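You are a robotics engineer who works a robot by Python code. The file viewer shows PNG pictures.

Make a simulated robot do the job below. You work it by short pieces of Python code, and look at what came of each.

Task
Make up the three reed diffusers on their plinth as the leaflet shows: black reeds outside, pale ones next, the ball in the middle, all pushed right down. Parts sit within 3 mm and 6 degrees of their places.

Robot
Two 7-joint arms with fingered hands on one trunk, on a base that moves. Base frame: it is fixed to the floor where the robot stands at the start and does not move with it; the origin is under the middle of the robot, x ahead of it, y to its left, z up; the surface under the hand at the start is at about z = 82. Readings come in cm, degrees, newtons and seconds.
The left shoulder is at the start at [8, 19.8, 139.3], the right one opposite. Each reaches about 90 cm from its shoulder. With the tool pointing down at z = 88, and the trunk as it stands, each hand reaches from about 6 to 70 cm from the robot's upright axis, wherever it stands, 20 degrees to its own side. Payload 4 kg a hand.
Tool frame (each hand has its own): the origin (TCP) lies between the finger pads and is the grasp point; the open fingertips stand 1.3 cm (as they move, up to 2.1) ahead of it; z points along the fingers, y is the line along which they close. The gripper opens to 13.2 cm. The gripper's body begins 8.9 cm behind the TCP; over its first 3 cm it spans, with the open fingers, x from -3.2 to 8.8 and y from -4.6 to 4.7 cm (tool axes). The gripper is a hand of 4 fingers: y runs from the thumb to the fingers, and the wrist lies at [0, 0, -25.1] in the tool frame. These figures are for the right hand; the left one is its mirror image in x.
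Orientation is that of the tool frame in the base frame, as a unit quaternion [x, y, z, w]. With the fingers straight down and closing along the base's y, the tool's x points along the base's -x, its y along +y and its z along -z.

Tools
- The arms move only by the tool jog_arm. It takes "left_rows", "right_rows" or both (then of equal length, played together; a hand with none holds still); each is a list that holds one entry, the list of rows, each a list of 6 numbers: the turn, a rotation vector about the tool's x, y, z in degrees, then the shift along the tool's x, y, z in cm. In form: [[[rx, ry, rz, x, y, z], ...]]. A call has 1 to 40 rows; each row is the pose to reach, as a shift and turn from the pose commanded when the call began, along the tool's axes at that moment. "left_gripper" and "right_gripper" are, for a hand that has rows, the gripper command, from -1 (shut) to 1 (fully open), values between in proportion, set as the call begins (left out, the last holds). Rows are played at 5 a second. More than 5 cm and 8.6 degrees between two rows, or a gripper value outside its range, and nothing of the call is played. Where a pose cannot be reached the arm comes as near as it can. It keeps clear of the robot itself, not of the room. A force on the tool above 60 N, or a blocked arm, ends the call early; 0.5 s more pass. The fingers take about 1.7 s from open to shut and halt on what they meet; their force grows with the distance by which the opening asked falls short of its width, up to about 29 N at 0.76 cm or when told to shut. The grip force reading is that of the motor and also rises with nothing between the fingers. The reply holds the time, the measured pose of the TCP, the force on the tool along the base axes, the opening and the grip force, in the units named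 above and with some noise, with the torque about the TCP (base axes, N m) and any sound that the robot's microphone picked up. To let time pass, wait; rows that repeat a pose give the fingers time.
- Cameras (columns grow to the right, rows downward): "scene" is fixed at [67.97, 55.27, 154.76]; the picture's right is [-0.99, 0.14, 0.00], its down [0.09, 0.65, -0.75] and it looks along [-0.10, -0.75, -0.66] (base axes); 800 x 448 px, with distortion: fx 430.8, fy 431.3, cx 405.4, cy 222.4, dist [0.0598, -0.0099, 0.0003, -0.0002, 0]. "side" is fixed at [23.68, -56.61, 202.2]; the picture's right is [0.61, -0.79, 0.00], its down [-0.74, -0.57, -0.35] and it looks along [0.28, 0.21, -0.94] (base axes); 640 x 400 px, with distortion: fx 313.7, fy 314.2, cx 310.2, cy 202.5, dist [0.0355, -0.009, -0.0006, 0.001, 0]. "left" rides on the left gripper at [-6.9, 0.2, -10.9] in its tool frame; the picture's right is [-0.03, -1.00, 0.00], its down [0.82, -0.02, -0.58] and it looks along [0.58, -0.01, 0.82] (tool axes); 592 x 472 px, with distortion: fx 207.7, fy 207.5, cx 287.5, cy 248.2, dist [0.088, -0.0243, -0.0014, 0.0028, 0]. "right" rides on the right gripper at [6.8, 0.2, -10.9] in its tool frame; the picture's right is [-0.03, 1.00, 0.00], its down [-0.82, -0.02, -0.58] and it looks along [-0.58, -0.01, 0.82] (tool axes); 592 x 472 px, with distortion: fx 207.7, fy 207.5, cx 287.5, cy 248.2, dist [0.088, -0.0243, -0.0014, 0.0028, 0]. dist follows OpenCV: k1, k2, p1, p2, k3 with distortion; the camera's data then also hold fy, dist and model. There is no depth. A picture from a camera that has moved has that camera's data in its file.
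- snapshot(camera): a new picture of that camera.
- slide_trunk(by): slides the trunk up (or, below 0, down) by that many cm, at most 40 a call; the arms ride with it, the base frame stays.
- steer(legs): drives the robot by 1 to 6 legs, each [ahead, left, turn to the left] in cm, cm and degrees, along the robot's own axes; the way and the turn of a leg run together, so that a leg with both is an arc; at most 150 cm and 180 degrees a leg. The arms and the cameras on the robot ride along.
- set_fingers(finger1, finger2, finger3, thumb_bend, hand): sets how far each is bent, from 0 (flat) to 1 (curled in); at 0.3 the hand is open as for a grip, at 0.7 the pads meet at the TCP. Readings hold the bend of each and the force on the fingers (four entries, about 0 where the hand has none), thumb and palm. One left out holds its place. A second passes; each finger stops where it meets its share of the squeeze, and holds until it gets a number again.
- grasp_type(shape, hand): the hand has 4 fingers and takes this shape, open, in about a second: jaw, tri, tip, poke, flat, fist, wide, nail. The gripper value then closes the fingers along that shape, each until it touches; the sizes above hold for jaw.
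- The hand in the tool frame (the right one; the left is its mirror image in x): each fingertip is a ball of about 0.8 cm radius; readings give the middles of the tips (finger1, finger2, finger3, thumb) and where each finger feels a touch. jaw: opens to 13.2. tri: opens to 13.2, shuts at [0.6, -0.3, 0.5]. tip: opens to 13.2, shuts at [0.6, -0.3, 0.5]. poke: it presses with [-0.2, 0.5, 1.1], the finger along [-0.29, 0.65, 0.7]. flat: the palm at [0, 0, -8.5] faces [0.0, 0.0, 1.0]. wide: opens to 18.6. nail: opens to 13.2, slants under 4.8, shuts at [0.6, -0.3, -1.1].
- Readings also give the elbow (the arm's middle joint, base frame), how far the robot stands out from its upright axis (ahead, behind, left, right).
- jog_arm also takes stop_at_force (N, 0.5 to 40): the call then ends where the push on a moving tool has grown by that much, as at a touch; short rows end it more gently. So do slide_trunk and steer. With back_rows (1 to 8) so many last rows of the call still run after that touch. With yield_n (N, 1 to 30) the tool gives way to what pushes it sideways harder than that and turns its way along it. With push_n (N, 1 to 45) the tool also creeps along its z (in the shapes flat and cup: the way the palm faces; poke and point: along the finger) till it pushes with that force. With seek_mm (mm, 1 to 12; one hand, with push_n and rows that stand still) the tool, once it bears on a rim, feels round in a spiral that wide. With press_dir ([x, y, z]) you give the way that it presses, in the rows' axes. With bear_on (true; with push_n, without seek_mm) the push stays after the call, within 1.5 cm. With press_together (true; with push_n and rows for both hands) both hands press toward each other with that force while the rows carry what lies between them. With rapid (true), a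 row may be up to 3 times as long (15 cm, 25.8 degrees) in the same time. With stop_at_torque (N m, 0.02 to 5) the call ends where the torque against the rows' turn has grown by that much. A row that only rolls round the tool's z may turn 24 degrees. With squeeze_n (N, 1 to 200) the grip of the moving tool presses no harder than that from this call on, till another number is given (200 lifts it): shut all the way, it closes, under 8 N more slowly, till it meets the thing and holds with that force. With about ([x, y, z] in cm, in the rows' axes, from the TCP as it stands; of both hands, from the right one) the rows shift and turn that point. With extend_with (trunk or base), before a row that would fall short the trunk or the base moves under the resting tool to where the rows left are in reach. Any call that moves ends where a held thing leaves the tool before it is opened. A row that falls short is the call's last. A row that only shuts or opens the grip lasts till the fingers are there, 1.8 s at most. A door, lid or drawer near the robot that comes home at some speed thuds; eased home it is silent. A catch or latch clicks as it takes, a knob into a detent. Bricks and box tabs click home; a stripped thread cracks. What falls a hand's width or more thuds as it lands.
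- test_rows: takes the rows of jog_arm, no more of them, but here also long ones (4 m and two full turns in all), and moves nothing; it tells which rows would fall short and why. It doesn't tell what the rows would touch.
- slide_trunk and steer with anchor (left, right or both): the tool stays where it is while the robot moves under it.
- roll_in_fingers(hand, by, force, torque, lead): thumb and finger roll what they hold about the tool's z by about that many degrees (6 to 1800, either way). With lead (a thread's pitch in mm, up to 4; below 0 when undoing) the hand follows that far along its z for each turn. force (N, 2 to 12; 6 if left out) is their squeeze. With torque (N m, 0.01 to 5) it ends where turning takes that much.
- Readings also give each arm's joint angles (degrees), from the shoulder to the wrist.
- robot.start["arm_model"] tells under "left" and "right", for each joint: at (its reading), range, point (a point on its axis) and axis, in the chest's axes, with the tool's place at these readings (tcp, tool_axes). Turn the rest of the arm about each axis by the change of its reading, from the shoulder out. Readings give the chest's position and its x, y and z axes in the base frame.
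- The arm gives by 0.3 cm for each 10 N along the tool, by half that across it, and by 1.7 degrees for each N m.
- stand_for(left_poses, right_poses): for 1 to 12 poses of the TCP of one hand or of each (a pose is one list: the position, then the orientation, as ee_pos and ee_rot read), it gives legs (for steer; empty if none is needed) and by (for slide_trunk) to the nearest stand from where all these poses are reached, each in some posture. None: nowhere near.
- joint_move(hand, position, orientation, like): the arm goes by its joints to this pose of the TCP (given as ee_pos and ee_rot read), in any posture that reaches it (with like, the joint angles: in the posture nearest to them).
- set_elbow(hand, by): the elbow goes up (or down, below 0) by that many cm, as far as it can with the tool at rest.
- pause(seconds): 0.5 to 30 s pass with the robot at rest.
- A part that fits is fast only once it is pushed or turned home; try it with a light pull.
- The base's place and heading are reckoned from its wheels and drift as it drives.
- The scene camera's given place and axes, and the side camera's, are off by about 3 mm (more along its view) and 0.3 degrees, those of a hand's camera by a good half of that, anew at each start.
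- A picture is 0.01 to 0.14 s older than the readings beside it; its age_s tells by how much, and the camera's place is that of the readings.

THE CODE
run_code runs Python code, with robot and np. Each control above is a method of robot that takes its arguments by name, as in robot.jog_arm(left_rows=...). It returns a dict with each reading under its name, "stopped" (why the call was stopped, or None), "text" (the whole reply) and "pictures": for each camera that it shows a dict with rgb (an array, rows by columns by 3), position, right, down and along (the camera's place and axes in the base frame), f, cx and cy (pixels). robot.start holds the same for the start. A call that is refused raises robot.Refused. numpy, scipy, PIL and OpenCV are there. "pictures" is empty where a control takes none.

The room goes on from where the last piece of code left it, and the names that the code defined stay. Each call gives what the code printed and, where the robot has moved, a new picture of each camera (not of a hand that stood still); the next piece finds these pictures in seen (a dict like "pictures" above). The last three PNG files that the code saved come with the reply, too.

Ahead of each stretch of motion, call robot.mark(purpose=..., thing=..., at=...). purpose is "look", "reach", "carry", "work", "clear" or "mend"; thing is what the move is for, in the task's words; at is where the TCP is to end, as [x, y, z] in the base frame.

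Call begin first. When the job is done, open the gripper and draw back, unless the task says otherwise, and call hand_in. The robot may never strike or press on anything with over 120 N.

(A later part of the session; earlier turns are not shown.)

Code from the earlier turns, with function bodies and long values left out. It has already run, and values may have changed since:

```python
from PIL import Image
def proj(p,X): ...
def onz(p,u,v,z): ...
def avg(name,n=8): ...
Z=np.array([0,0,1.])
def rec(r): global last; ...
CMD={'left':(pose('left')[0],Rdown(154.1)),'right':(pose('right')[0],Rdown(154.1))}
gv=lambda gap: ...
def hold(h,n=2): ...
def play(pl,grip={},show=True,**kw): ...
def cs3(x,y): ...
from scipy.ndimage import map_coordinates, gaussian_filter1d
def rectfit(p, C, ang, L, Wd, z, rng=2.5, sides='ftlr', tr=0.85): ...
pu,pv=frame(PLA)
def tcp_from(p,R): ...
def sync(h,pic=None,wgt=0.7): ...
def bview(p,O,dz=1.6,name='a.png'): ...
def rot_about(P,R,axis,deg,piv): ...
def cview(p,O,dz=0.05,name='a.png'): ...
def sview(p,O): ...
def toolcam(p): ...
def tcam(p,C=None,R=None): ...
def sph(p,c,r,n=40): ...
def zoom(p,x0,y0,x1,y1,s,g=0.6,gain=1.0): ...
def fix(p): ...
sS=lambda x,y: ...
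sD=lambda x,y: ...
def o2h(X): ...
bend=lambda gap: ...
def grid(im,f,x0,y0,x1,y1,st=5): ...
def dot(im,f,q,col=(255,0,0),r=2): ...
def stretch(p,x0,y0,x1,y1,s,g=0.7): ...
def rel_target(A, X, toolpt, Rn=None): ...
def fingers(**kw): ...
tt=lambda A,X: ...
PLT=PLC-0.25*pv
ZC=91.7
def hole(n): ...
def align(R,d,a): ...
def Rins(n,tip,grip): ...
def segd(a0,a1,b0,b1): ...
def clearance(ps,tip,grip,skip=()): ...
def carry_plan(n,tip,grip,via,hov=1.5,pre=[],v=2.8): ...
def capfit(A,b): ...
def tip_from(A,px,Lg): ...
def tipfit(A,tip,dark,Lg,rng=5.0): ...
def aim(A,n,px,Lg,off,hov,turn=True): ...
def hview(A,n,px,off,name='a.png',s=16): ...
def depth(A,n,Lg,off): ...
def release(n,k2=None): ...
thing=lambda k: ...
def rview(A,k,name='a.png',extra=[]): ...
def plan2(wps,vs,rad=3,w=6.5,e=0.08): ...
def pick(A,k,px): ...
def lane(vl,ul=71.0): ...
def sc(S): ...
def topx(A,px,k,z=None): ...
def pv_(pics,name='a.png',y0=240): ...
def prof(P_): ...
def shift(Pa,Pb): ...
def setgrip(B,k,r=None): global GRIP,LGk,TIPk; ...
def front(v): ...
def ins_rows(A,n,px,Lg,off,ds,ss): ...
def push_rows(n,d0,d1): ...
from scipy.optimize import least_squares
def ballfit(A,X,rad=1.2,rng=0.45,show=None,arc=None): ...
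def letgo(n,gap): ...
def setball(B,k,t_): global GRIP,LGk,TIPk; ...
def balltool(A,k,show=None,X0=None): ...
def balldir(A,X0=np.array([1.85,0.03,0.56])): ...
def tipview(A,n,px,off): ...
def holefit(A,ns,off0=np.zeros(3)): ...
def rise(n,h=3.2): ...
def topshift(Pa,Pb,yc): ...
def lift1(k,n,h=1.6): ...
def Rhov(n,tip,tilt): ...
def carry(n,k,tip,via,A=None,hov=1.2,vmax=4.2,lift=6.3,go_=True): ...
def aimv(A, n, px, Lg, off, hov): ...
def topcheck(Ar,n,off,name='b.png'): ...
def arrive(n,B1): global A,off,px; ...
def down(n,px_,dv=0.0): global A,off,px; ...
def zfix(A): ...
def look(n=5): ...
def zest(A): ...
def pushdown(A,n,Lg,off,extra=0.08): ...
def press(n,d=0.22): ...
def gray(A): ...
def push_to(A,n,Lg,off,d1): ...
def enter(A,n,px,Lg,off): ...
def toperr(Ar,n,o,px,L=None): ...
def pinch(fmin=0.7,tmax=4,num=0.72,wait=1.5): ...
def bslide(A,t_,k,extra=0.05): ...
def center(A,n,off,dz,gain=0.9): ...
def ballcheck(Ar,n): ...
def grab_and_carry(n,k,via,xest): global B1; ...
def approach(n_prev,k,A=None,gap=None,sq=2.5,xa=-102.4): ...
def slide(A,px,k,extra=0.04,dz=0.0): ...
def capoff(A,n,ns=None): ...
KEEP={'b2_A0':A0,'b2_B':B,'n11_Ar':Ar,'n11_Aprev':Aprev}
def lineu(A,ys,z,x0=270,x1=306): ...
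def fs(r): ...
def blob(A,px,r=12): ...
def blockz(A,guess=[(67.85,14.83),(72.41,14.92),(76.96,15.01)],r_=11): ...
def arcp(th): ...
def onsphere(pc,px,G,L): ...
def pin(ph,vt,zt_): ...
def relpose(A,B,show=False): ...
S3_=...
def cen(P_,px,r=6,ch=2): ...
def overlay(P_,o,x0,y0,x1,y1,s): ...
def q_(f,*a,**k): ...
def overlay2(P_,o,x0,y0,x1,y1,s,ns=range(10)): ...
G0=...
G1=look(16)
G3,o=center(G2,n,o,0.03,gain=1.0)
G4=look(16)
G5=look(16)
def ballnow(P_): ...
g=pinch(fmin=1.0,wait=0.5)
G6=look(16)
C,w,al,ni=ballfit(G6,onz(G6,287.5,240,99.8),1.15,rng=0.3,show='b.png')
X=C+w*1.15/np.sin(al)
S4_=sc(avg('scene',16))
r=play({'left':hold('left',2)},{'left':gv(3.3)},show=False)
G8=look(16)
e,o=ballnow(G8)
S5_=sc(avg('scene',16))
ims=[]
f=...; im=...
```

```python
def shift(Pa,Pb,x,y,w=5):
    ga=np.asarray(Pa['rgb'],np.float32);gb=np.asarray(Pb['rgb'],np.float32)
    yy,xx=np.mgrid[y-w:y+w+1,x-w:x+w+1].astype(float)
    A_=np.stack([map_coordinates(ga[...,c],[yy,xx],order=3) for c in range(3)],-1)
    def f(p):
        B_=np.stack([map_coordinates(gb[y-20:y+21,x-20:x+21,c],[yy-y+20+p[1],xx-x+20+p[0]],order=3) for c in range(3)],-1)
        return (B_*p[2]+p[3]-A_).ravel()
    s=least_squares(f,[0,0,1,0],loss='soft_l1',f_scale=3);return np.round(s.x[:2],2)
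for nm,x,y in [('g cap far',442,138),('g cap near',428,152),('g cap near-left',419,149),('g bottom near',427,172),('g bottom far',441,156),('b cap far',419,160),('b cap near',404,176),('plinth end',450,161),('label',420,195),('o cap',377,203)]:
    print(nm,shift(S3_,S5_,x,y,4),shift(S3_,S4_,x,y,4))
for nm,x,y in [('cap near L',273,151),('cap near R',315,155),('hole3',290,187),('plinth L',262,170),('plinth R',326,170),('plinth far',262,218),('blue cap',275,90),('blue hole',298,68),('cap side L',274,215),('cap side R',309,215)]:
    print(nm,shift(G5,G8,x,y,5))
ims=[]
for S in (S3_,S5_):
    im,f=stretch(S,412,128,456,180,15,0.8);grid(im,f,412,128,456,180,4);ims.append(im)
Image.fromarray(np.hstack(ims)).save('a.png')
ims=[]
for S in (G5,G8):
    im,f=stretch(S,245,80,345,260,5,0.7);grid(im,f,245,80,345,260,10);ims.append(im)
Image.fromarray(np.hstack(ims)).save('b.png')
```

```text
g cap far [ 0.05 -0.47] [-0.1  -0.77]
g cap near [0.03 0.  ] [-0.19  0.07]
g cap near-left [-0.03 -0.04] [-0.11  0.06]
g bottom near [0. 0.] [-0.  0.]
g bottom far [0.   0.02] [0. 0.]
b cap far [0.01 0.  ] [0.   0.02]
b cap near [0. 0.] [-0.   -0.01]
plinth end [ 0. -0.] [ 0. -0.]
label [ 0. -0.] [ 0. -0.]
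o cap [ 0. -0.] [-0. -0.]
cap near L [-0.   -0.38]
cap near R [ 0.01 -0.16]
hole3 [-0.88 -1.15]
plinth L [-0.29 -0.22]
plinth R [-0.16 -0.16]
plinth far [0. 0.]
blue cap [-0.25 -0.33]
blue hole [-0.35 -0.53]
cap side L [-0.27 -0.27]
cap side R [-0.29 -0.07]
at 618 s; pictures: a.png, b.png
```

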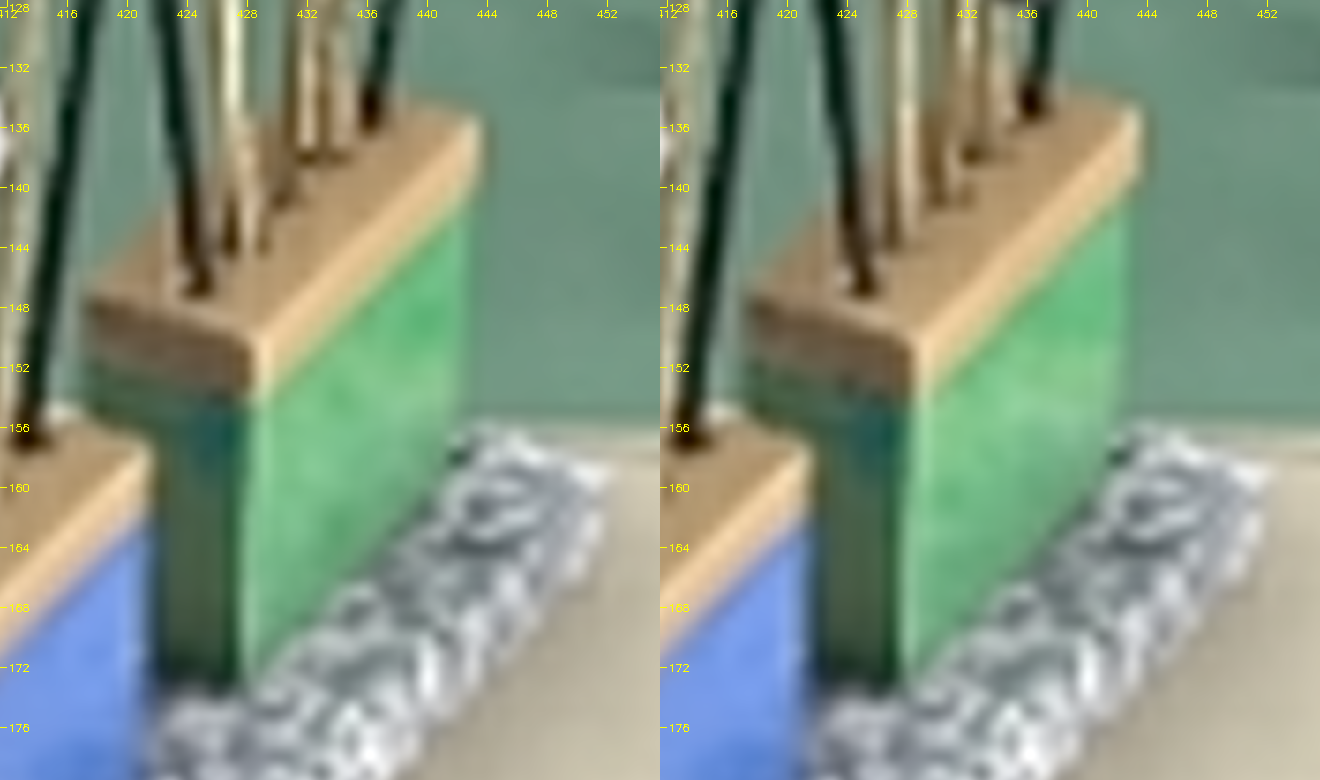

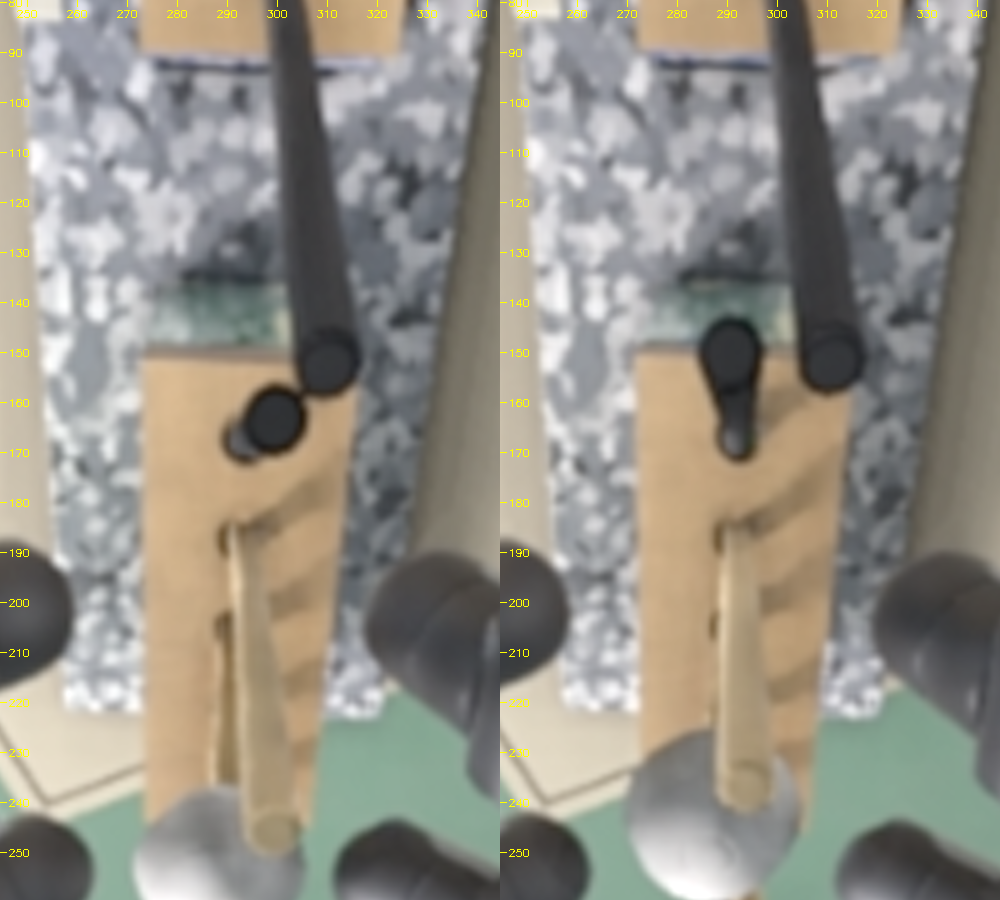

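```python
def ballfit2(P_,px,r0=17,show='b.png'):
    img=np.asarray(P_['rgb'],float)+4;sat=(img.max(2)-img.min(2))/img.max(2);lum=np.log(img.mean(2))
    c=np.array(px,float);r=r0
    for it in range(3):
        Q=[]
        for th in np.radians(np.arange(0,360,5)):
            s=r+np.linspace(-4,4,65)*(1 if it==0 else 0.6);q=c+s[:,None]*np.array([np.cos(th),np.sin(th)])
            ch=np.stack([map_coordinates(np.log(img[...,j]),[q[:,1],q[:,0]],order=1) for j in range(3)],1);st=s[1]-s[0]
            g=gaussian_filter1d(ch,0.7/st,order=1,axis=0)/st;m=np.abs(g.mean(1))+2*np.linalg.norm(g-g.mean(1,keepdims=True),axis=1)
            i=int(np.argmax(m))
            if 4<i<60 and m[i]>0.06: Q.append(q[i])
        Q=np.array(Q);s=least_squares(lambda p:np.hypot(*(Q-p[:2]).T)-p[2],np.r_[c,r],loss='cauchy',f_scale=0.3);c,r=s.x[:2],s.x[2]
    inl=np.abs(s.fun)<0.6
    if show:
        x0,y0=round(c[0]-24),round(c[1]-24);im,f=stretch(P_,x0,y0,x0+48,y0+48,10);dot(im,f,Q[inl],(0,255,0),1);dot(im,f,c)
        if (~inl).any(): dot(im,f,Q[~inl],(255,0,0),1)
        Image.fromarray(im).save(show)
    return c,r,int(inl.sum())
def ballnow(P_,px,r0=17,show='b.png'):
    o=q_(capoff,P_,4);c,r_,ni=ballfit2(P_,px,r0,show);X=onz(P_,c[0],c[1],ZC+7.7);e=X-hole(2)[0]-o
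    print('ball px',c,'r %.2f'%r_,ni,'u %.2f v %.2f'%(e@pu,e@pv),'tool',tt(P_,X),'R %.3f'%(np.linalg.norm(X-P_['position'])*np.sin(np.arctan(r_/207.6))));return e,o,X
ballnow(G5,(288.5,254),17,'a.png');e,o,Xb=ballnow(G8,(287.2,243),17.4)
for i,px_ in [(0,(287,352)),(1,(299,332)),(3,(293.5,236.5)),(4,(290.5,150)),(5,(310.5,151))]:
    print(i,end=' ');toperr(G8,i,o,px_)
o5=q_(capoff,G5,4)
for i,px_ in [(0,(289,354)),(1,(296.5,334.5)),(3,(299,246.5)),(4,(299.5,163)),(5,(310,152))]:
    print('before',i,end=' ');toperr(G5,i,o5,px_)
```

```text
ball px [288.33 254.45] r 16.96 54 u -0.33 v -0.23 tool [ 1.85 -0.03  0.48] R 1.144
ball px [287.02 242.88] r 17.47 48 u -0.38 v 0.36 tool [0.92 0.08 0.48] R 1.133
0 top error u -0.16 t -0.25 in tool [ 7.74 -0.08 -2.94]
1 top error u 0.46 t -0.29 in tool [ 4.71 -0.73 -3.4 ]
3 top error u -0.19 t 0.17 in tool [-2.02 -0.13 -3.41]
4 top error u -0.45 t 0.24 in tool [-5.18  0.1  -2.95]
5 top error u 0.23 t -0.35 in tool [-5.15 -0.58 -2.92]
before 0 top error u -0.08 t -0.02 in tool [ 7.87 -0.22 -3.01]
before 1 top error u 0.26 t -0.16 in tool [ 4.93 -0.59 -3.42]
before 3 top error u 0.00 t 0.03 in tool [-1.54 -0.39 -3.43]
before 4 top error u -0.18 t 0.19 in tool [-4.78 -0.23 -2.97]
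before 5 top error u 0.14 t -0.01 in tool [-5.14 -0.56 -3.01]
at 618 s; pictures: a.png, b.png
```

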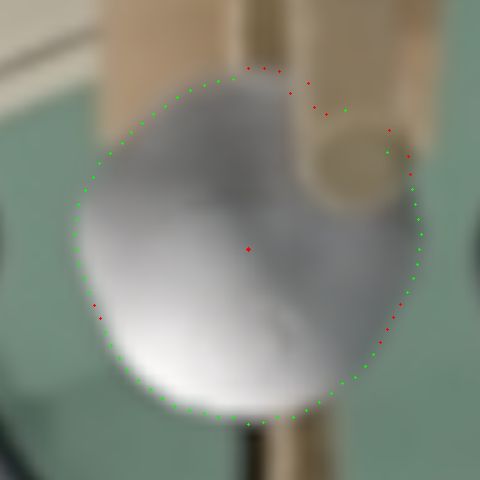

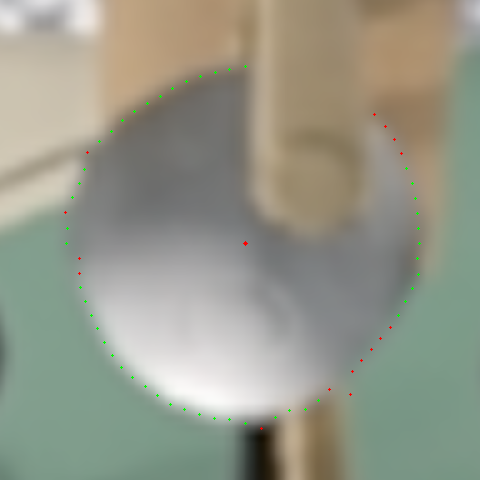

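```python
from scipy.signal import find_peaks
def capoff2(A,b=0,show=True):
    o=q_(capfit,A,b);C=PLT+13.0*(b-1)*pv+ZC*Z+(o@pu)*pu;img=np.asarray(A['rgb'],float)[...,0]
    s=np.linspace(-0.7,0.7,141);res=[]
    for us in (np.linspace(-1.55,-0.8,8),np.linspace(0.9,1.55,8)):
        pr=0
        for u_ in us:
            q=proj(A,C+u_*pu+(4.6+s)[:,None]*pv);pr=pr+map_coordinates(img,[q[:,1],q[:,0]],order=3)/len(us)
        g=-gaussian_filter1d(pr,2,order=1);pk,_=find_peaks(g,height=0.35*g.max());res.append(s[pk[0]] if len(pk) else np.nan)
    Cb=C+13*pv;pr=0
    for u_ in np.linspace(-1.55,-0.8,8):
        q=proj(A,Cb+u_*pu+(-4.6+s)[:,None]*pv);pr=pr+map_coordinates(img,[q[:,1],q[:,0]],order=3,mode='nearest')/8
    g=gaussian_filter1d(pr,2,order=1);pk,_=find_peaks(g,height=0.5*g.max())
    if show: print('u %.2f near'%(o@pu),np.round(res,2),'next cap far',np.round(s[pk],2))
    return (o@pu)*pu+res[0]*pv
for P_ in (G0,G1,G3,G4,G5,G6,G8): capoff2(P_)
def ballnow(P_,px,r0=17,show='b.png'):
    o=capoff2(P_);c,r_,ni=ballfit2(P_,px,r0,show);X=onz(P_,c[0],c[1],ZC+7.7);e=X-hole(2)[0]-o
    print('ball px',c,'r %.2f'%r_,ni,'u %.2f v %.2f'%(e@pu,e@pv),'tool',tt(P_,X));return e,o,X
e,o,Xb=ballnow(G8,(287.2,243),17.4,None)
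for i,px_ in [(0,(287,352)),(1,(299,332)),(3,(293.5,236.5)),(4,(290.5,150)),(5,(310.5,151))]:
    print(i,end=' ');toperr(G8,i,o,px_)
```

```text
u 0.02 near [ 0.08 -0.65] next cap far [0.2]
u 0.01 near [-0.1  -0.12] next cap far [-0.31 -0.05]
u 0.10 near [ 0.03 -0.65] next cap far [-0.32  0.13]
u 0.11 near [ 0.03 -0.65] next cap far [-0.31  0.13]
u 0.06 near [-0.09 -0.6 ] next cap far [-0.12]
u 0.08 near [ 0.1  -0.55] next cap far [-0.12]
u 0.02 near [-0.05 -0.56] next cap far [-0.11]
u 0.02 near [-0.05 -0.56] next cap far [-0.11]
ball px [287.02 242.88] r 17.47 48 u -0.38 v 0.62 tool [0.92 0.08 0.48]
0 top error u -0.17 t 0.25 in tool [ 7.52 -0.08 -3.06]
1 top error u 0.46 t 0.04 in tool [ 4.65 -0.72 -3.44]
3 top error u -0.19 t 0.41 in tool [-2.   -0.13 -3.38]
4 top error u -0.45 t 0.50 in tool [-5.16  0.1  -2.89]
5 top error u 0.23 t -0.07 in tool [-5.17 -0.58 -2.99]
at 618 s; pictures: none, as the robot has not moved
```

```python
robot.mark(purpose='mend',thing='ball of the green diffuser',at=[float(x) for x in CMD['left'][0]-2.2*pv+0.3*pu])
r=rec(robot.set_fingers(hand='left',finger1=0.655,thumb_bend=0.655));fs(r)
T=np.array(r['left_fingertips']);ym=0.5*(T[0,1]+T[3,1]);hw=0.5*(T[0,1]-T[3,1]);cr=np.sqrt(1.95**2-hw**2);print(ym,hw,cr)
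if 1.3<hw<1.75:
    P,R=CMD['left'];dx=1.62-(-1.83+cr)-0.2;dy=-0.30-ym
    ps=[(P+R@np.array([dx*f_,dy*min(1,f_*1.6),0]),R) for f_ in (0.2,0.45,0.62,0.77,0.9,1.0)]
    r=play({'left':ps},stop_at_force=4);fs(r)
    G9=look(16);KEEP['G9']=G9;o=capoff2(G9)
    Image.fromarray(overlay2(G9,o,245,110,345,370,4,range(6))).save('a.png')
    S6_=sc(avg('scene',16));print('cap far',shift(S3_,S6_,442,138,4),'near',shift(S3_,S6_,428,152,4))
```

```text
{'left_finger_gap': 1.87, 'left_bend': [0.64, 0.6, 0.6, 0.65], 'left_finger forces': [0.0, 0.0, 0.0, 0.0, 0.0, 0.1], 'left_fingertips': [[-1.76, 1.73, 0.42], [1.86, 2.35, 0.57], [1.76, -2.39, 0.5], [-1.94, -1.69, 0.49]]}
0.020000000000000018 1.71 0.9372299611087985
left t 620.5 stop None P [ 46.54 -49.25  99.85] xang -127.0 z [-0.0027, 0.0009, -1.0] F [0.3, -0.3, -1.1] gap 1.78 grip 0.0 q [-38.9, 19.8, 39.1, 43.7, 134.0, 128.5, -18.4]
   err [ 0.28 -0.26 -0.09] [0.05 0.15 0.53]
{'left_finger_gap': 1.78, 'left_bend': [0.65, 0.6, 0.6, 0.65], 'left_finger forces': [0.1, 0.0, 0.0, 0.0, 0.0, 0.1], 'left_fingertips': [[-1.75, 1.61, 0.61], [1.86, 2.35, 0.57], [1.76, -2.39, 0.5], [-1.94, -1.69, 0.49]]}
u 0.04 near [-0.11 -0.07] next cap far [-0.19]
cap far [0.   0.07] near [ 0.04 -0.  ]
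at 621 s; pictures: scene, left, side, a.png
```

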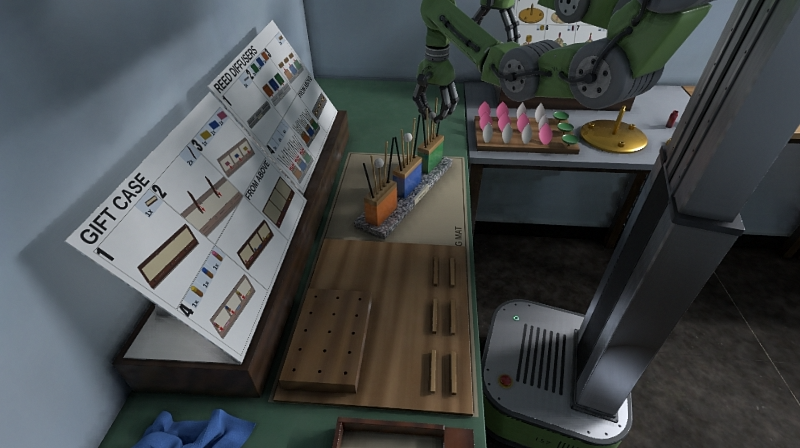

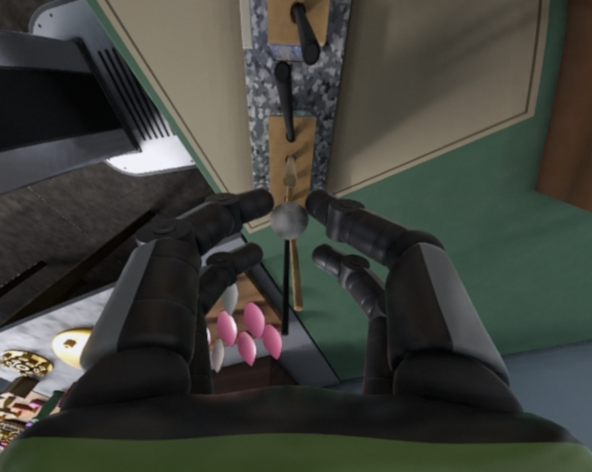

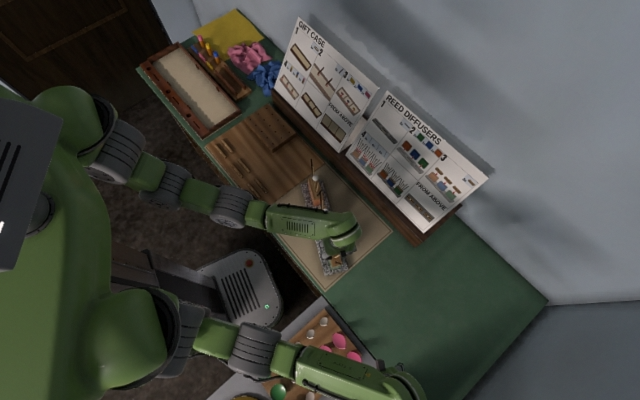

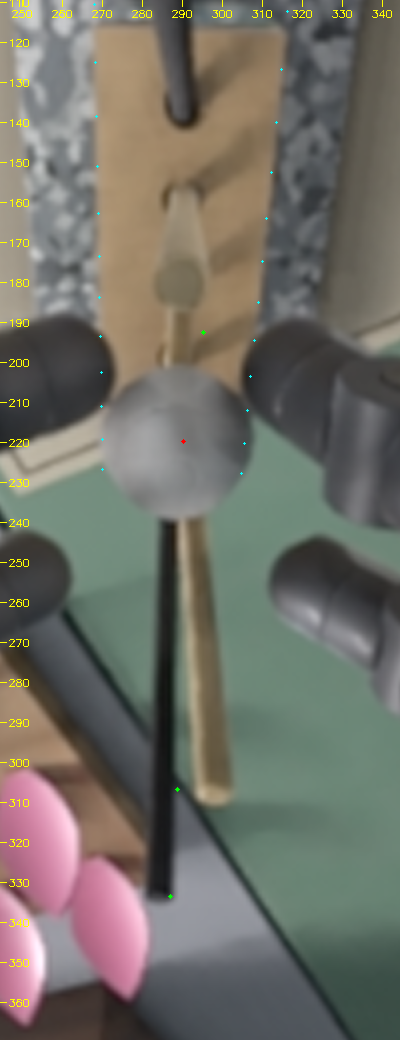

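```python
e,o,Xb=ballnow(G9,(288.7,220.2),19,'b.png')
ims=[]
for (x0,y0) in [(268,40),(272,162),(276,292)]:
    im,f=stretch(G9,x0,y0,x0+52,y0+48,8);grid(im,f,x0,y0,x0+52,y0+48,4);ims.append(im)
Image.fromarray(np.hstack(ims)).save('a.png')
for i,px_ in [(0,(284.2,333.5)),(1,(297.8,308)),(3,(289,180.5)),(4,(283,69)),(5,(311.5,54))]:
    print(i,end=' ');toperr(G9,i,o,px_)
```

```text
u 0.04 near [-0.11 -0.07] next cap far [-0.19]
ball px [288.57 219.94] r 18.84 56 u -0.11 v -0.00 tool [-0.77  0.02  0.44]
0 top error u -0.18 t 0.02 in tool [ 5.43  0.15 -3.05]
1 top error u 0.48 t -0.09 in tool [ 2.46 -0.54 -3.46]
3 top error u -0.24 t 0.41 in tool [-4.31  0.13 -3.42]
4 top error u -0.52 t 0.17 in tool [-7.15  0.38 -3.01]
5 top error u 0.23 t -0.10 in tool [-7.45 -0.37 -3.02]
at 621 s; pictures: b.png, a.png
```

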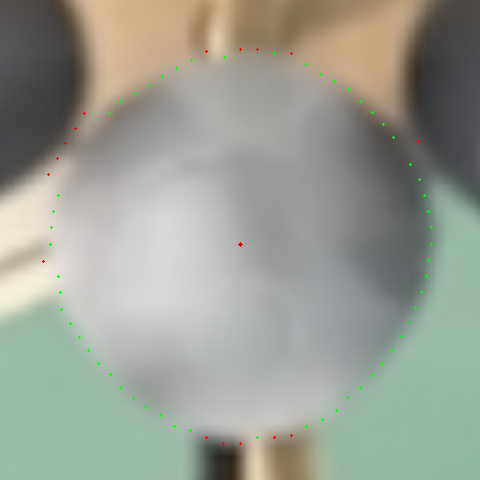

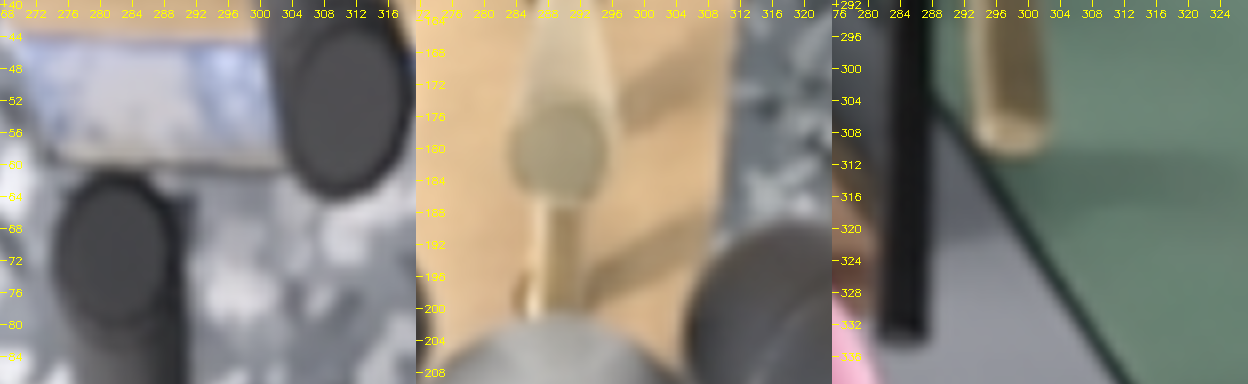

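```python
robot.mark(purpose='mend',thing='pale reed of the green diffuser',at=[float(x) for x in CMD['left'][0]])
def shaft(P_,i,o,px,z=0.48):
    X,M=q_(toperr,P_,i,o,px);t=tt(P_,X);b=tt(P_,hole(i)[0]+o);m=tt(P_,M)
    s=t+(b-t)*(z-t[2])/(b[2]-t[2]);sn=m+(b-m)*(z-m[2])/(b[2]-m[2]);print('reed',i,'shaft',s,'nominal',sn);return s,sn
s,sn=shaft(G9,1,o,(297.8,308))
yt=-(sn[1]+0.02-np.sqrt(1.04**2-(s[0]-1.8)**2));bnd=0.7-(yt-0.8)/16.5;print(yt,bnd)
r=rec(robot.set_fingers(hand='left',finger3=float(bnd)));fs(r)
G10=look(16);KEEP['G10']=G10;o=capoff2(G10)
Image.fromarray(overlay2(G10,o,245,110,345,370,4,range(6))).save('a.png')
im,f=stretch(G10,270,290,316,338,12);grid(im,f,270,290,316,338,2);Image.fromarray(im).save('b.png')
```

```text
reed 1 shaft [ 1.94 -0.38  0.48] nominal [ 1.88 -0.06  0.48]
1.0732292730080122 0.6834406501207265
{'left_finger_gap': 1.78, 'left_bend': [0.65, 0.6, 0.65, 0.65], 'left_finger forces': [0.0, 0.0, 0.0, 0.0, 0.0, 0.0], 'left_fingertips': [[-1.75, 1.61, 0.61], [1.86, 2.35, 0.57], [1.83, -1.58, 0.52], [-1.94, -1.69, 0.49]]}
u 0.04 near [-0.1  -0.06] next cap far [-0.2]
at 622 s; pictures: scene, side, a.png, b.png
```

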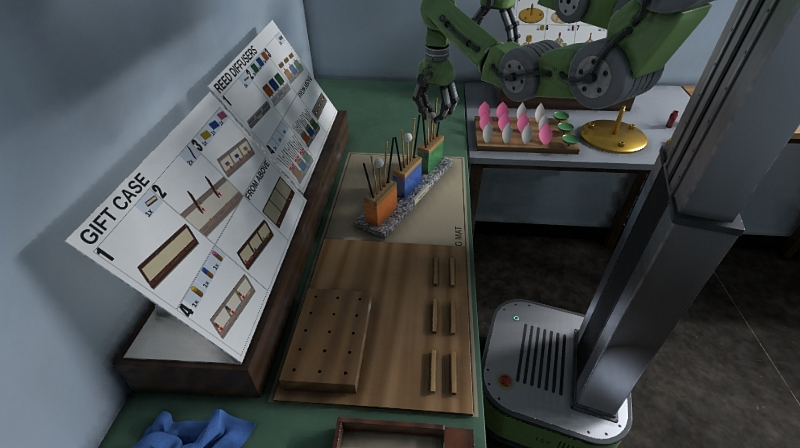

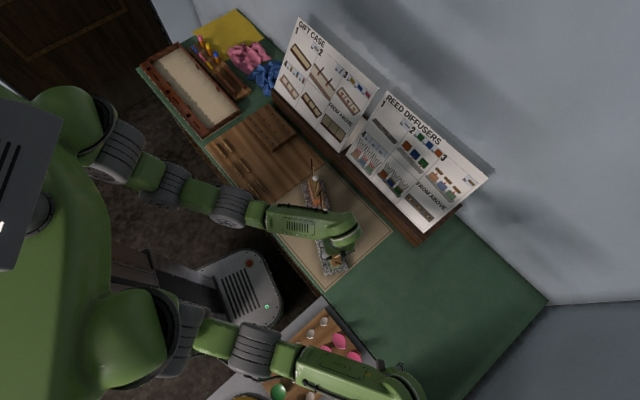

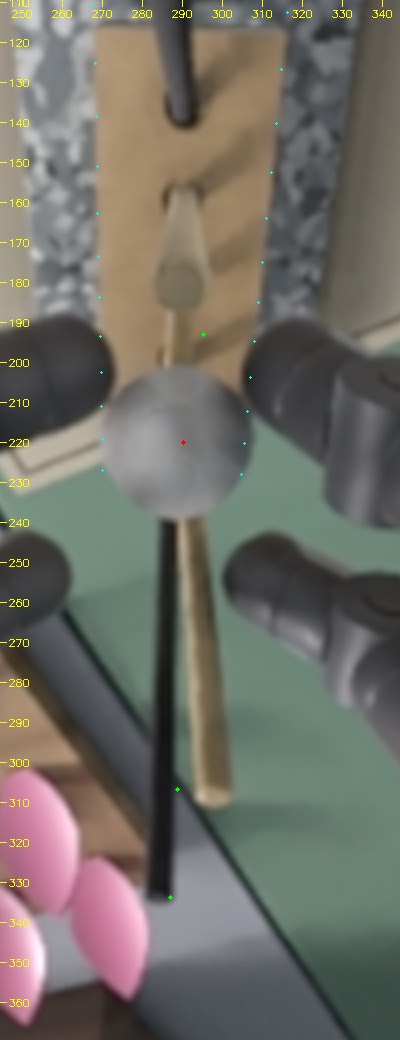

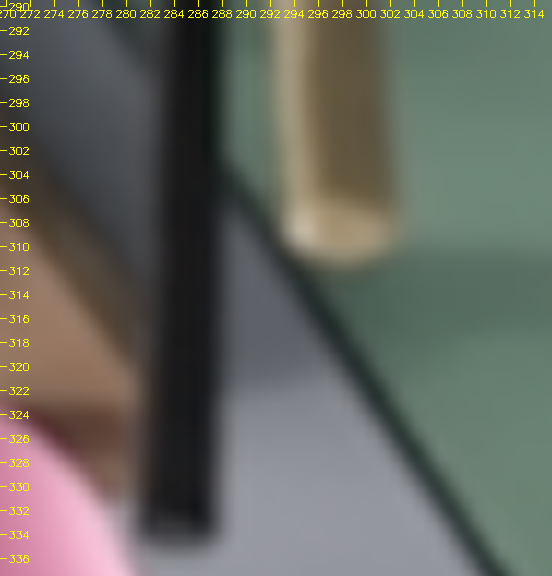

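```python
r=rec(robot.pause(seconds=1.2));fs(r)
G10=look(16);KEEP['G10']=G10;o=capoff2(G10)
Image.fromarray(overlay2(G10,o,245,110,345,370,4,range(6))).save('a.png')
im,f=stretch(G10,270,290,316,338,12);grid(im,f,270,290,316,338,2);Image.fromarray(im).save('b.png')
```

```text
{'left_finger_gap': 1.8, 'left_bend': [0.65, 0.6, 0.68, 0.65], 'left_finger forces': [0.0, 0.1, 0.0, 0.0, 0.0, 0.0], 'left_fingertips': [[-1.75, 1.61, 0.61], [1.86, 2.35, 0.57], [1.86, -1.11, 0.45], [-1.94, -1.69, 0.49]]}
u 0.04 near [-0.1  -0.06] next cap far [-0.2]
at 623 s; pictures: scene, side, a.png, b.png
```

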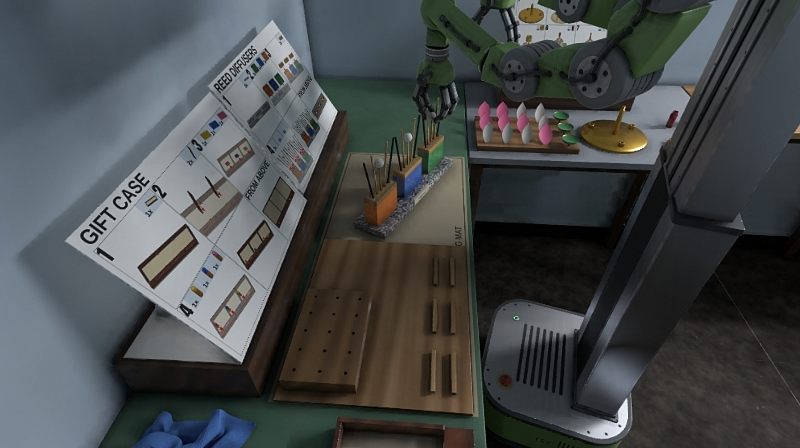

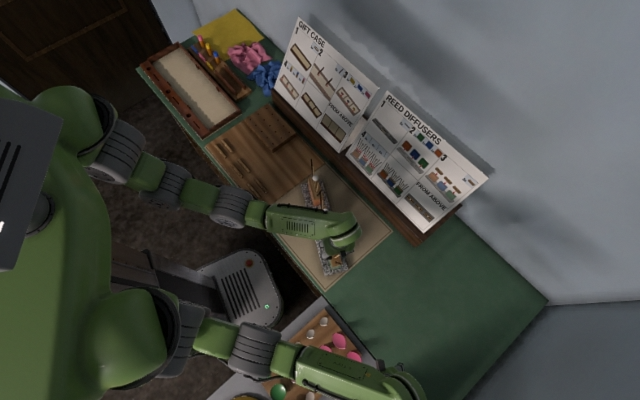

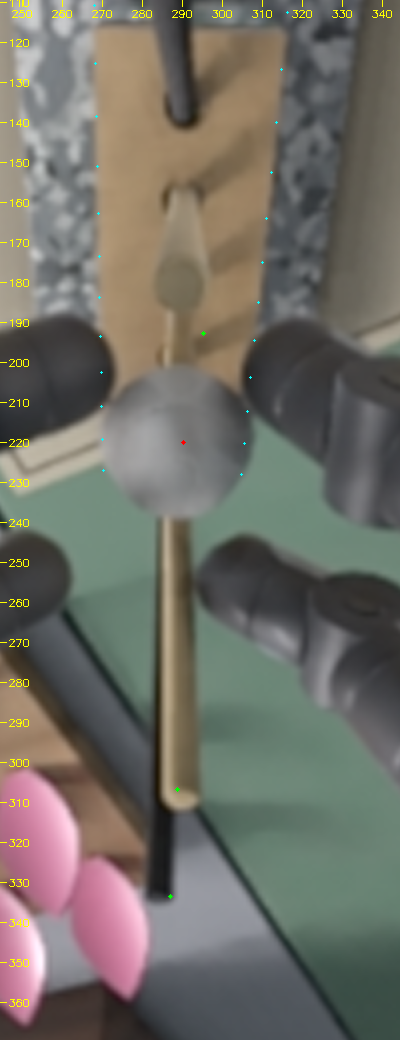

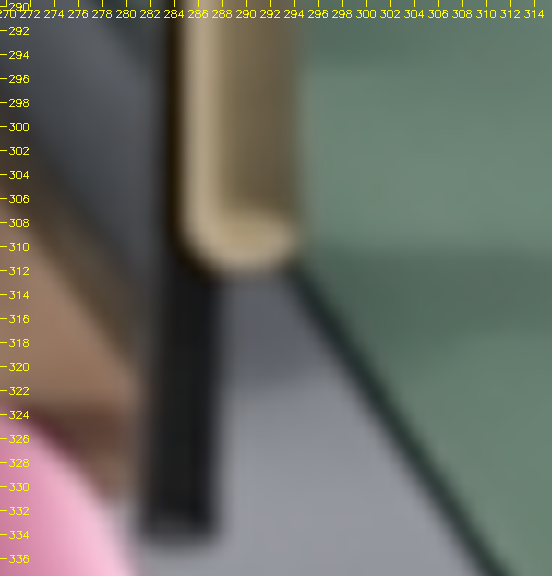

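```python
toperr(G10,1,o,(289.6,309.5))
s,sn=shaft(G10,3,o,(289.2,180.5));shaft(G10,4,o,(282,70.5))
P,R=CMD['left'];d=np.array([sn[0]-0.70-1.8,sn[1],0]);print(d)
robot.mark(purpose='mend',thing='pale reed of the green diffuser',at=[float(x) for x in P+R@d])
ps=[(P+R@(d*f_),R) for f_ in (0.02,0.1,0.28,0.52,0.76,0.92,1.0)]
r=play({'left':ps},{'left':gv(3.6)});fs(r)
G11=look(16);KEEP['G11']=G11;o=capoff2(G11)
Image.fromarray(overlay2(G11,o,245,150,345,390,4,range(6))).save('a.png')
H,a=hole(3);q=proj(G11,H+o+11.7*a);x0,y0=round(q[0]-20),round(q[1]-24)
im,f=stretch(G11,x0,y0,x0+40,y0+40,14);grid(im,f,x0,y0,x0+40,y0+40,2);dot(im,f,q);Image.fromarray(im).save('b.png')
```

```text
top error u 0.05 t -0.26 in tool [ 2.63 -0.11 -3.43]
reed 3 shaft [-3.69  0.05  0.48] nominal [-3.41 -0.11  0.48]
reed 4 shaft [-6.21  0.25  0.48] nominal [-6.1  -0.13  0.48]
[-5.91 -0.11  0.  ]
left t 624.8 stop None P [ 50.21 -44.64  99.64] xang -127.0 z [0.0, 0.0, -1.0] F [0.0, -0.1, -0.7] gap 3.48 grip 0.0 q [-32.8, 12.3, 44.8, 47.3, 132.1, 131.5, -26.4]
   err [ 0.26 -0.27 -0.3 ] [0.   0.   0.53]
{'left_finger_gap': 3.48, 'left_bend': [0.59, 0.59, 0.59, 0.6], 'left_finger forces': [0.0, 0.1, 0.1, 0.0, 0.0, 0.0], 'left_fingertips': [[-1.82, 2.54, 0.45], [1.92, 2.6, 0.5], [1.83, -2.62, 0.51], [-1.87, -2.6, 0.61]]}
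u -0.01 near [-0.07 -0.08] next cap far [-0.06]
at 625 s; pictures: scene, left, side, a.png, b.png
```

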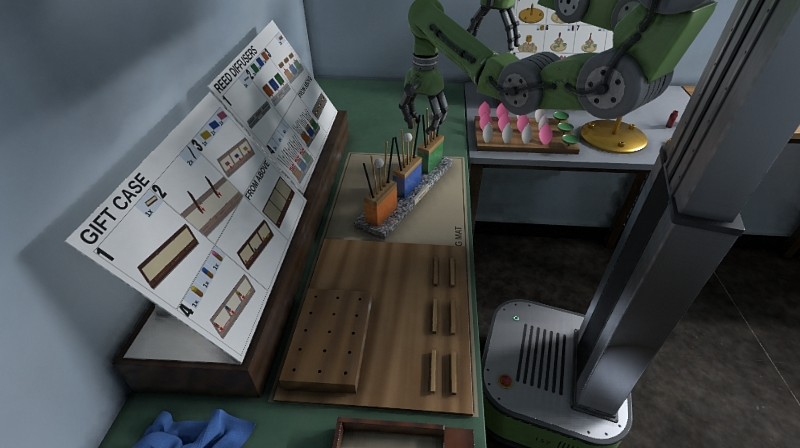

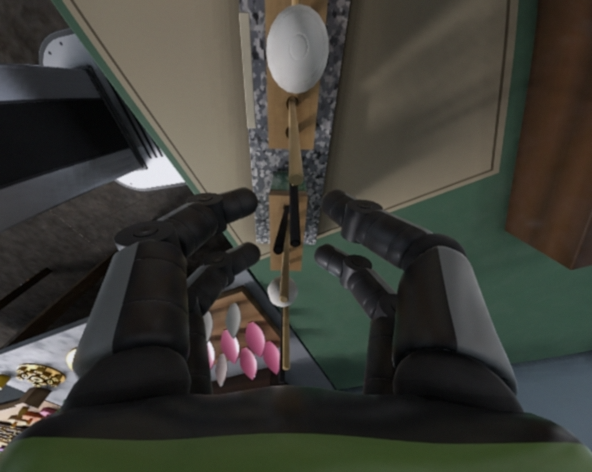

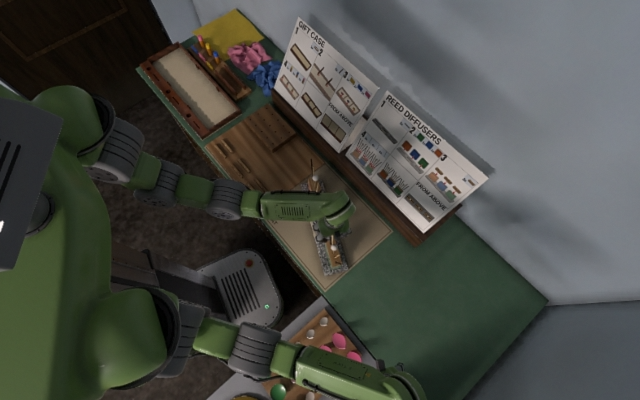

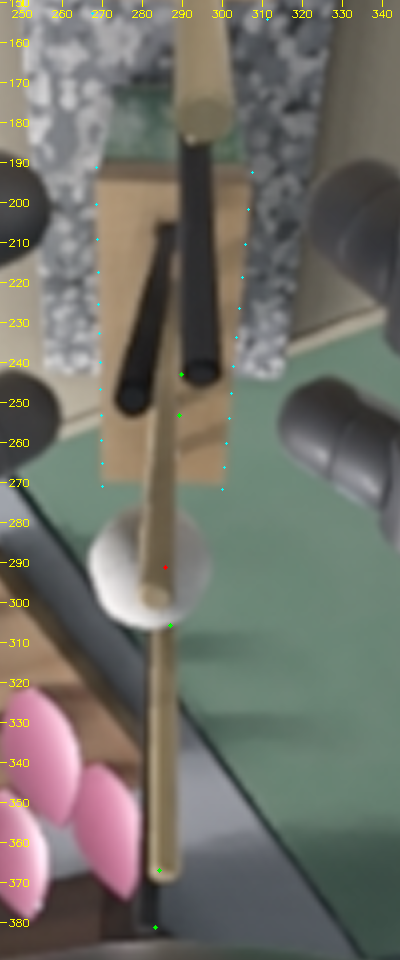

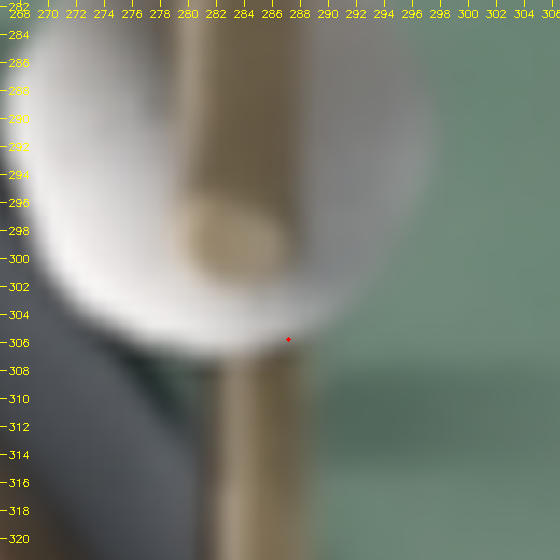

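```python
e,o,Xb=ballnow(G11,(282.2,291.5),15.3,'c.png')
toperr(G11,3,o,(283.3,298.8));toperr(G11,4,o,(277.8,249));toperr(G11,5,o,(295,242.5));toperr(G11,1,o,(285.4,368))
s,sn=shaft(G11,3,o,(283.3,298.8))
tg=sn+np.array([0.03,-0.02,0]);w_=np.sqrt(max(1.04**2-(tg[0]-1.8)**2,0.3));y2,y3=tg[1]+w_,tg[1]-w_;print(y2,y3)
b2,b3=0.7-(y2-0.83)/16.5,0.7-(-y3-0.83)/16.5;print(b2,b3)
if y2-y3>1.5:
    r=rec(robot.set_fingers(hand='left',finger2=float(b2),finger3=float(b3)));r=rec(robot.pause(seconds=1.8));fs(r)
    G12=look(16);KEEP['G12']=G12;o=capoff2(G12)
    Image.fromarray(overlay2(G12,o,245,150,345,390,4,range(6))).save('a.png')
    H,a=hole(3);q=proj(G12,H+o+11.7*a);x0,y0=round(q[0]-20),round(q[1]-24)
    im,f=stretch(G12,x0,y0,x0+40,y0+40,14);grid(im,f,x0,y0,x0+40,y0+40,2);dot(im,f,q);Image.fromarray(im).save('b.png')
```

```text
u -0.01 near [-0.07 -0.08] next cap far [-0.06]
ball px [281.99 291.42] r 15.53 58 u -0.30 v -0.03 tool [5.25 0.36 0.29]
top error u -0.21 t 0.46 in tool [ 1.63  0.24 -3.57]
top error u -0.52 t 0.19 in tool [-1.18  0.53 -3.16]
top error u 0.22 t 0.04 in tool [-1.59 -0.22 -3.22]
top error u 0.08 t -0.17 in tool [ 8.53  0.01 -3.6 ]
reed 3 shaft [2.29 0.17 0.48] nominal [2.59 0.04 0.48]
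0.6596941107431274 -0.6212586063794531
0.7103215690458711 0.7126509935527604
at 625 s; pictures: c.png
```

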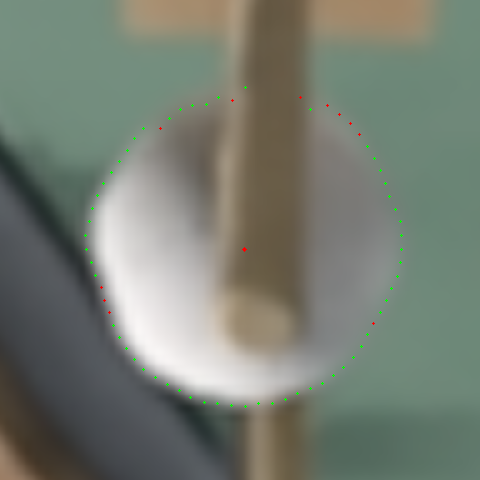

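```python
r=rec(robot.set_fingers(hand='left',finger2=0.711,finger3=0.711));r=rec(robot.pause(seconds=2.0));fs(r)
G12=look(16);KEEP['G12']=G12;o=capoff2(G12)
Image.fromarray(overlay2(G12,o,245,150,345,390,4,range(6))).save('a.png')
H,a=hole(3);q=proj(G12,H+o+11.7*a);x0,y0=round(q[0]-20),round(q[1]-24)
im,f=stretch(G12,x0,y0,x0+40,y0+40,14);grid(im,f,x0,y0,x0+40,y0+40,2);dot(im,f,q);Image.fromarray(im).save('b.png')
```

```text
{'left_finger_gap': 3.63, 'left_bend': [0.59, 0.71, 0.71, 0.6], 'left_finger forces': [0.0, 0.1, 0.0, 0.0, 0.0, 0.0], 'left_fingertips': [[-1.82, 2.54, 0.45], [1.8, 0.76, 0.37], [1.82, -0.62, 0.44], [-1.88, -2.63, 0.46]]}
u 0.00 near [-0.08 -0.08] next cap far [-0.09]
at 628 s; pictures: scene, side, a.png, b.png
```

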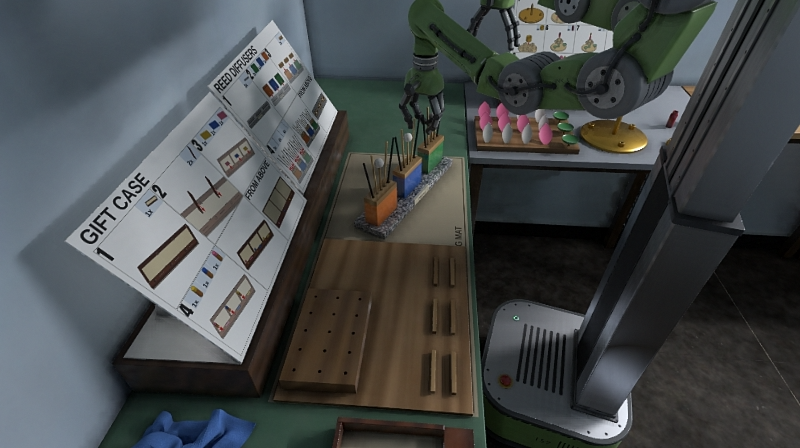

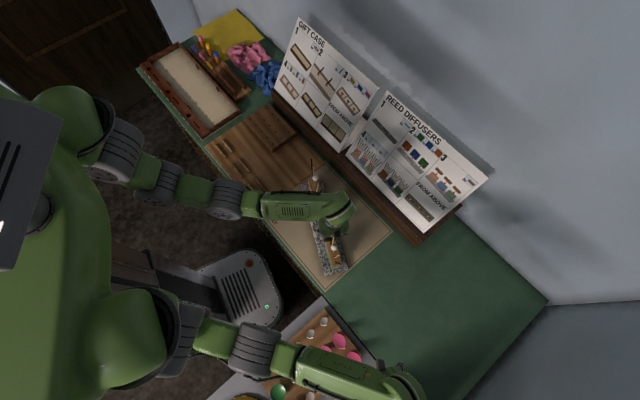

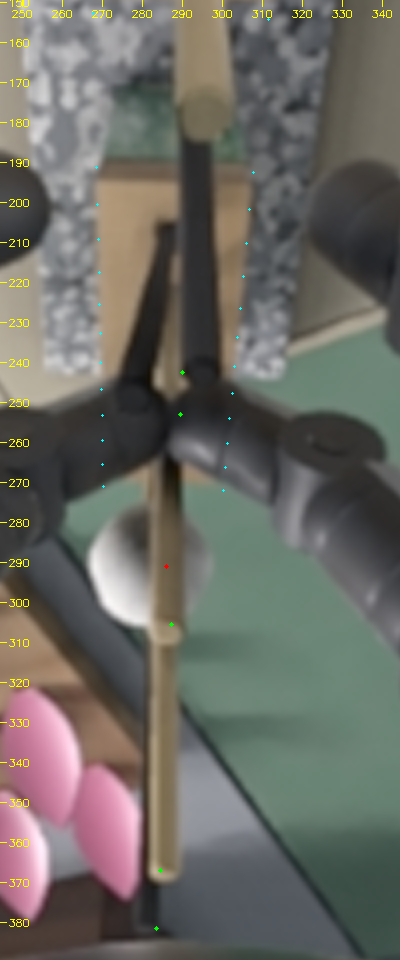

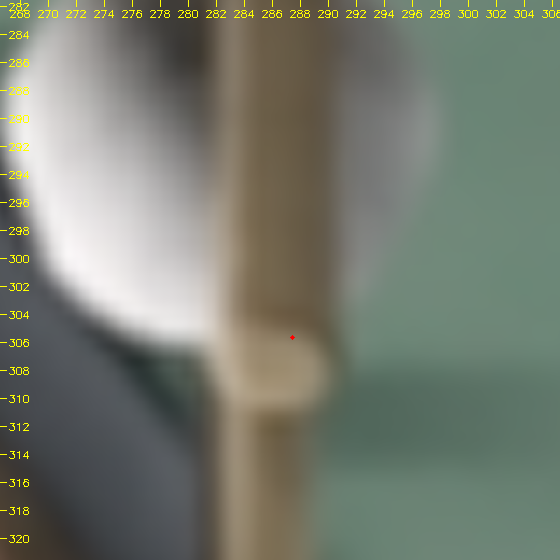

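```python
toperr(G12,3,o,(286,307.7))
s,sn=shaft(G12,4,o,(277.8,249))
P,R=CMD['left'];d=np.array([s[0]-(-1.8+0.2),0,0]);print(d)
robot.mark(purpose='mend',thing='black reed of the green diffuser',at=[float(x) for x in P+R@d])
ps=[(P+R@(d*f_),R) for f_ in (0,0,0.02,0.3,0.75,1.0)]
r=play({'left':ps},{'left':gv(3.4)});fs(r)
G13=look(16);KEEP['G13']=G13;o=capoff2(G13)
Image.fromarray(overlay2(G13,o,245,130,345,390,4,range(6))).save('a.png')
ims=[]
for i in (4,3):
    H,a=hole(i);q=proj(G13,H+o+11.6*a);x0,y0=round(q[0]-22),round(q[1]-24)
    im,f=stretch(G13,x0,y0,x0+40,y0+40,14);grid(im,f,x0,y0,x0+40,y0+40,2);dot(im,f,q);ims.append(im)
Image.fromarray(np.hstack(ims)).save('b.png')
```

```text
top error u -0.07 t -0.15 in tool [ 2.22  0.09 -3.65]
reed 4 shaft [-0.22  0.36  0.48] nominal [-0.09 -0.    0.48]
[1.38 0.   0.  ]
left t 629.9 stop None P [ 49.39 -45.82  99.75] xang -127.0 z [-0.0009, 0.0018, -1.0] F [0.6, -0.3, 0.5] gap 3.22 grip 0.0 q [-34.1, 14.2, 43.4, 46.4, 132.4, 130.9, -24.6]
   err [ 0.28 -0.36 -0.19] [0.1  0.05 0.53]
{'left_finger_gap': 3.22, 'left_bend': [0.6, 0.6, 0.6, 0.6], 'left_finger forces': [0.1, 0.1, 0.0, 0.0, 0.1, 0.1], 'left_fingertips': [[-1.78, 2.44, 0.53], [1.83, 2.53, 0.55], [1.77, -2.48, 0.48], [-1.85, -2.48, 0.59]]}
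u -0.04 near [-0.08 -0.1 ] next cap far [0.01]
at 630 s; pictures: scene, left, side, a.png, b.png
```

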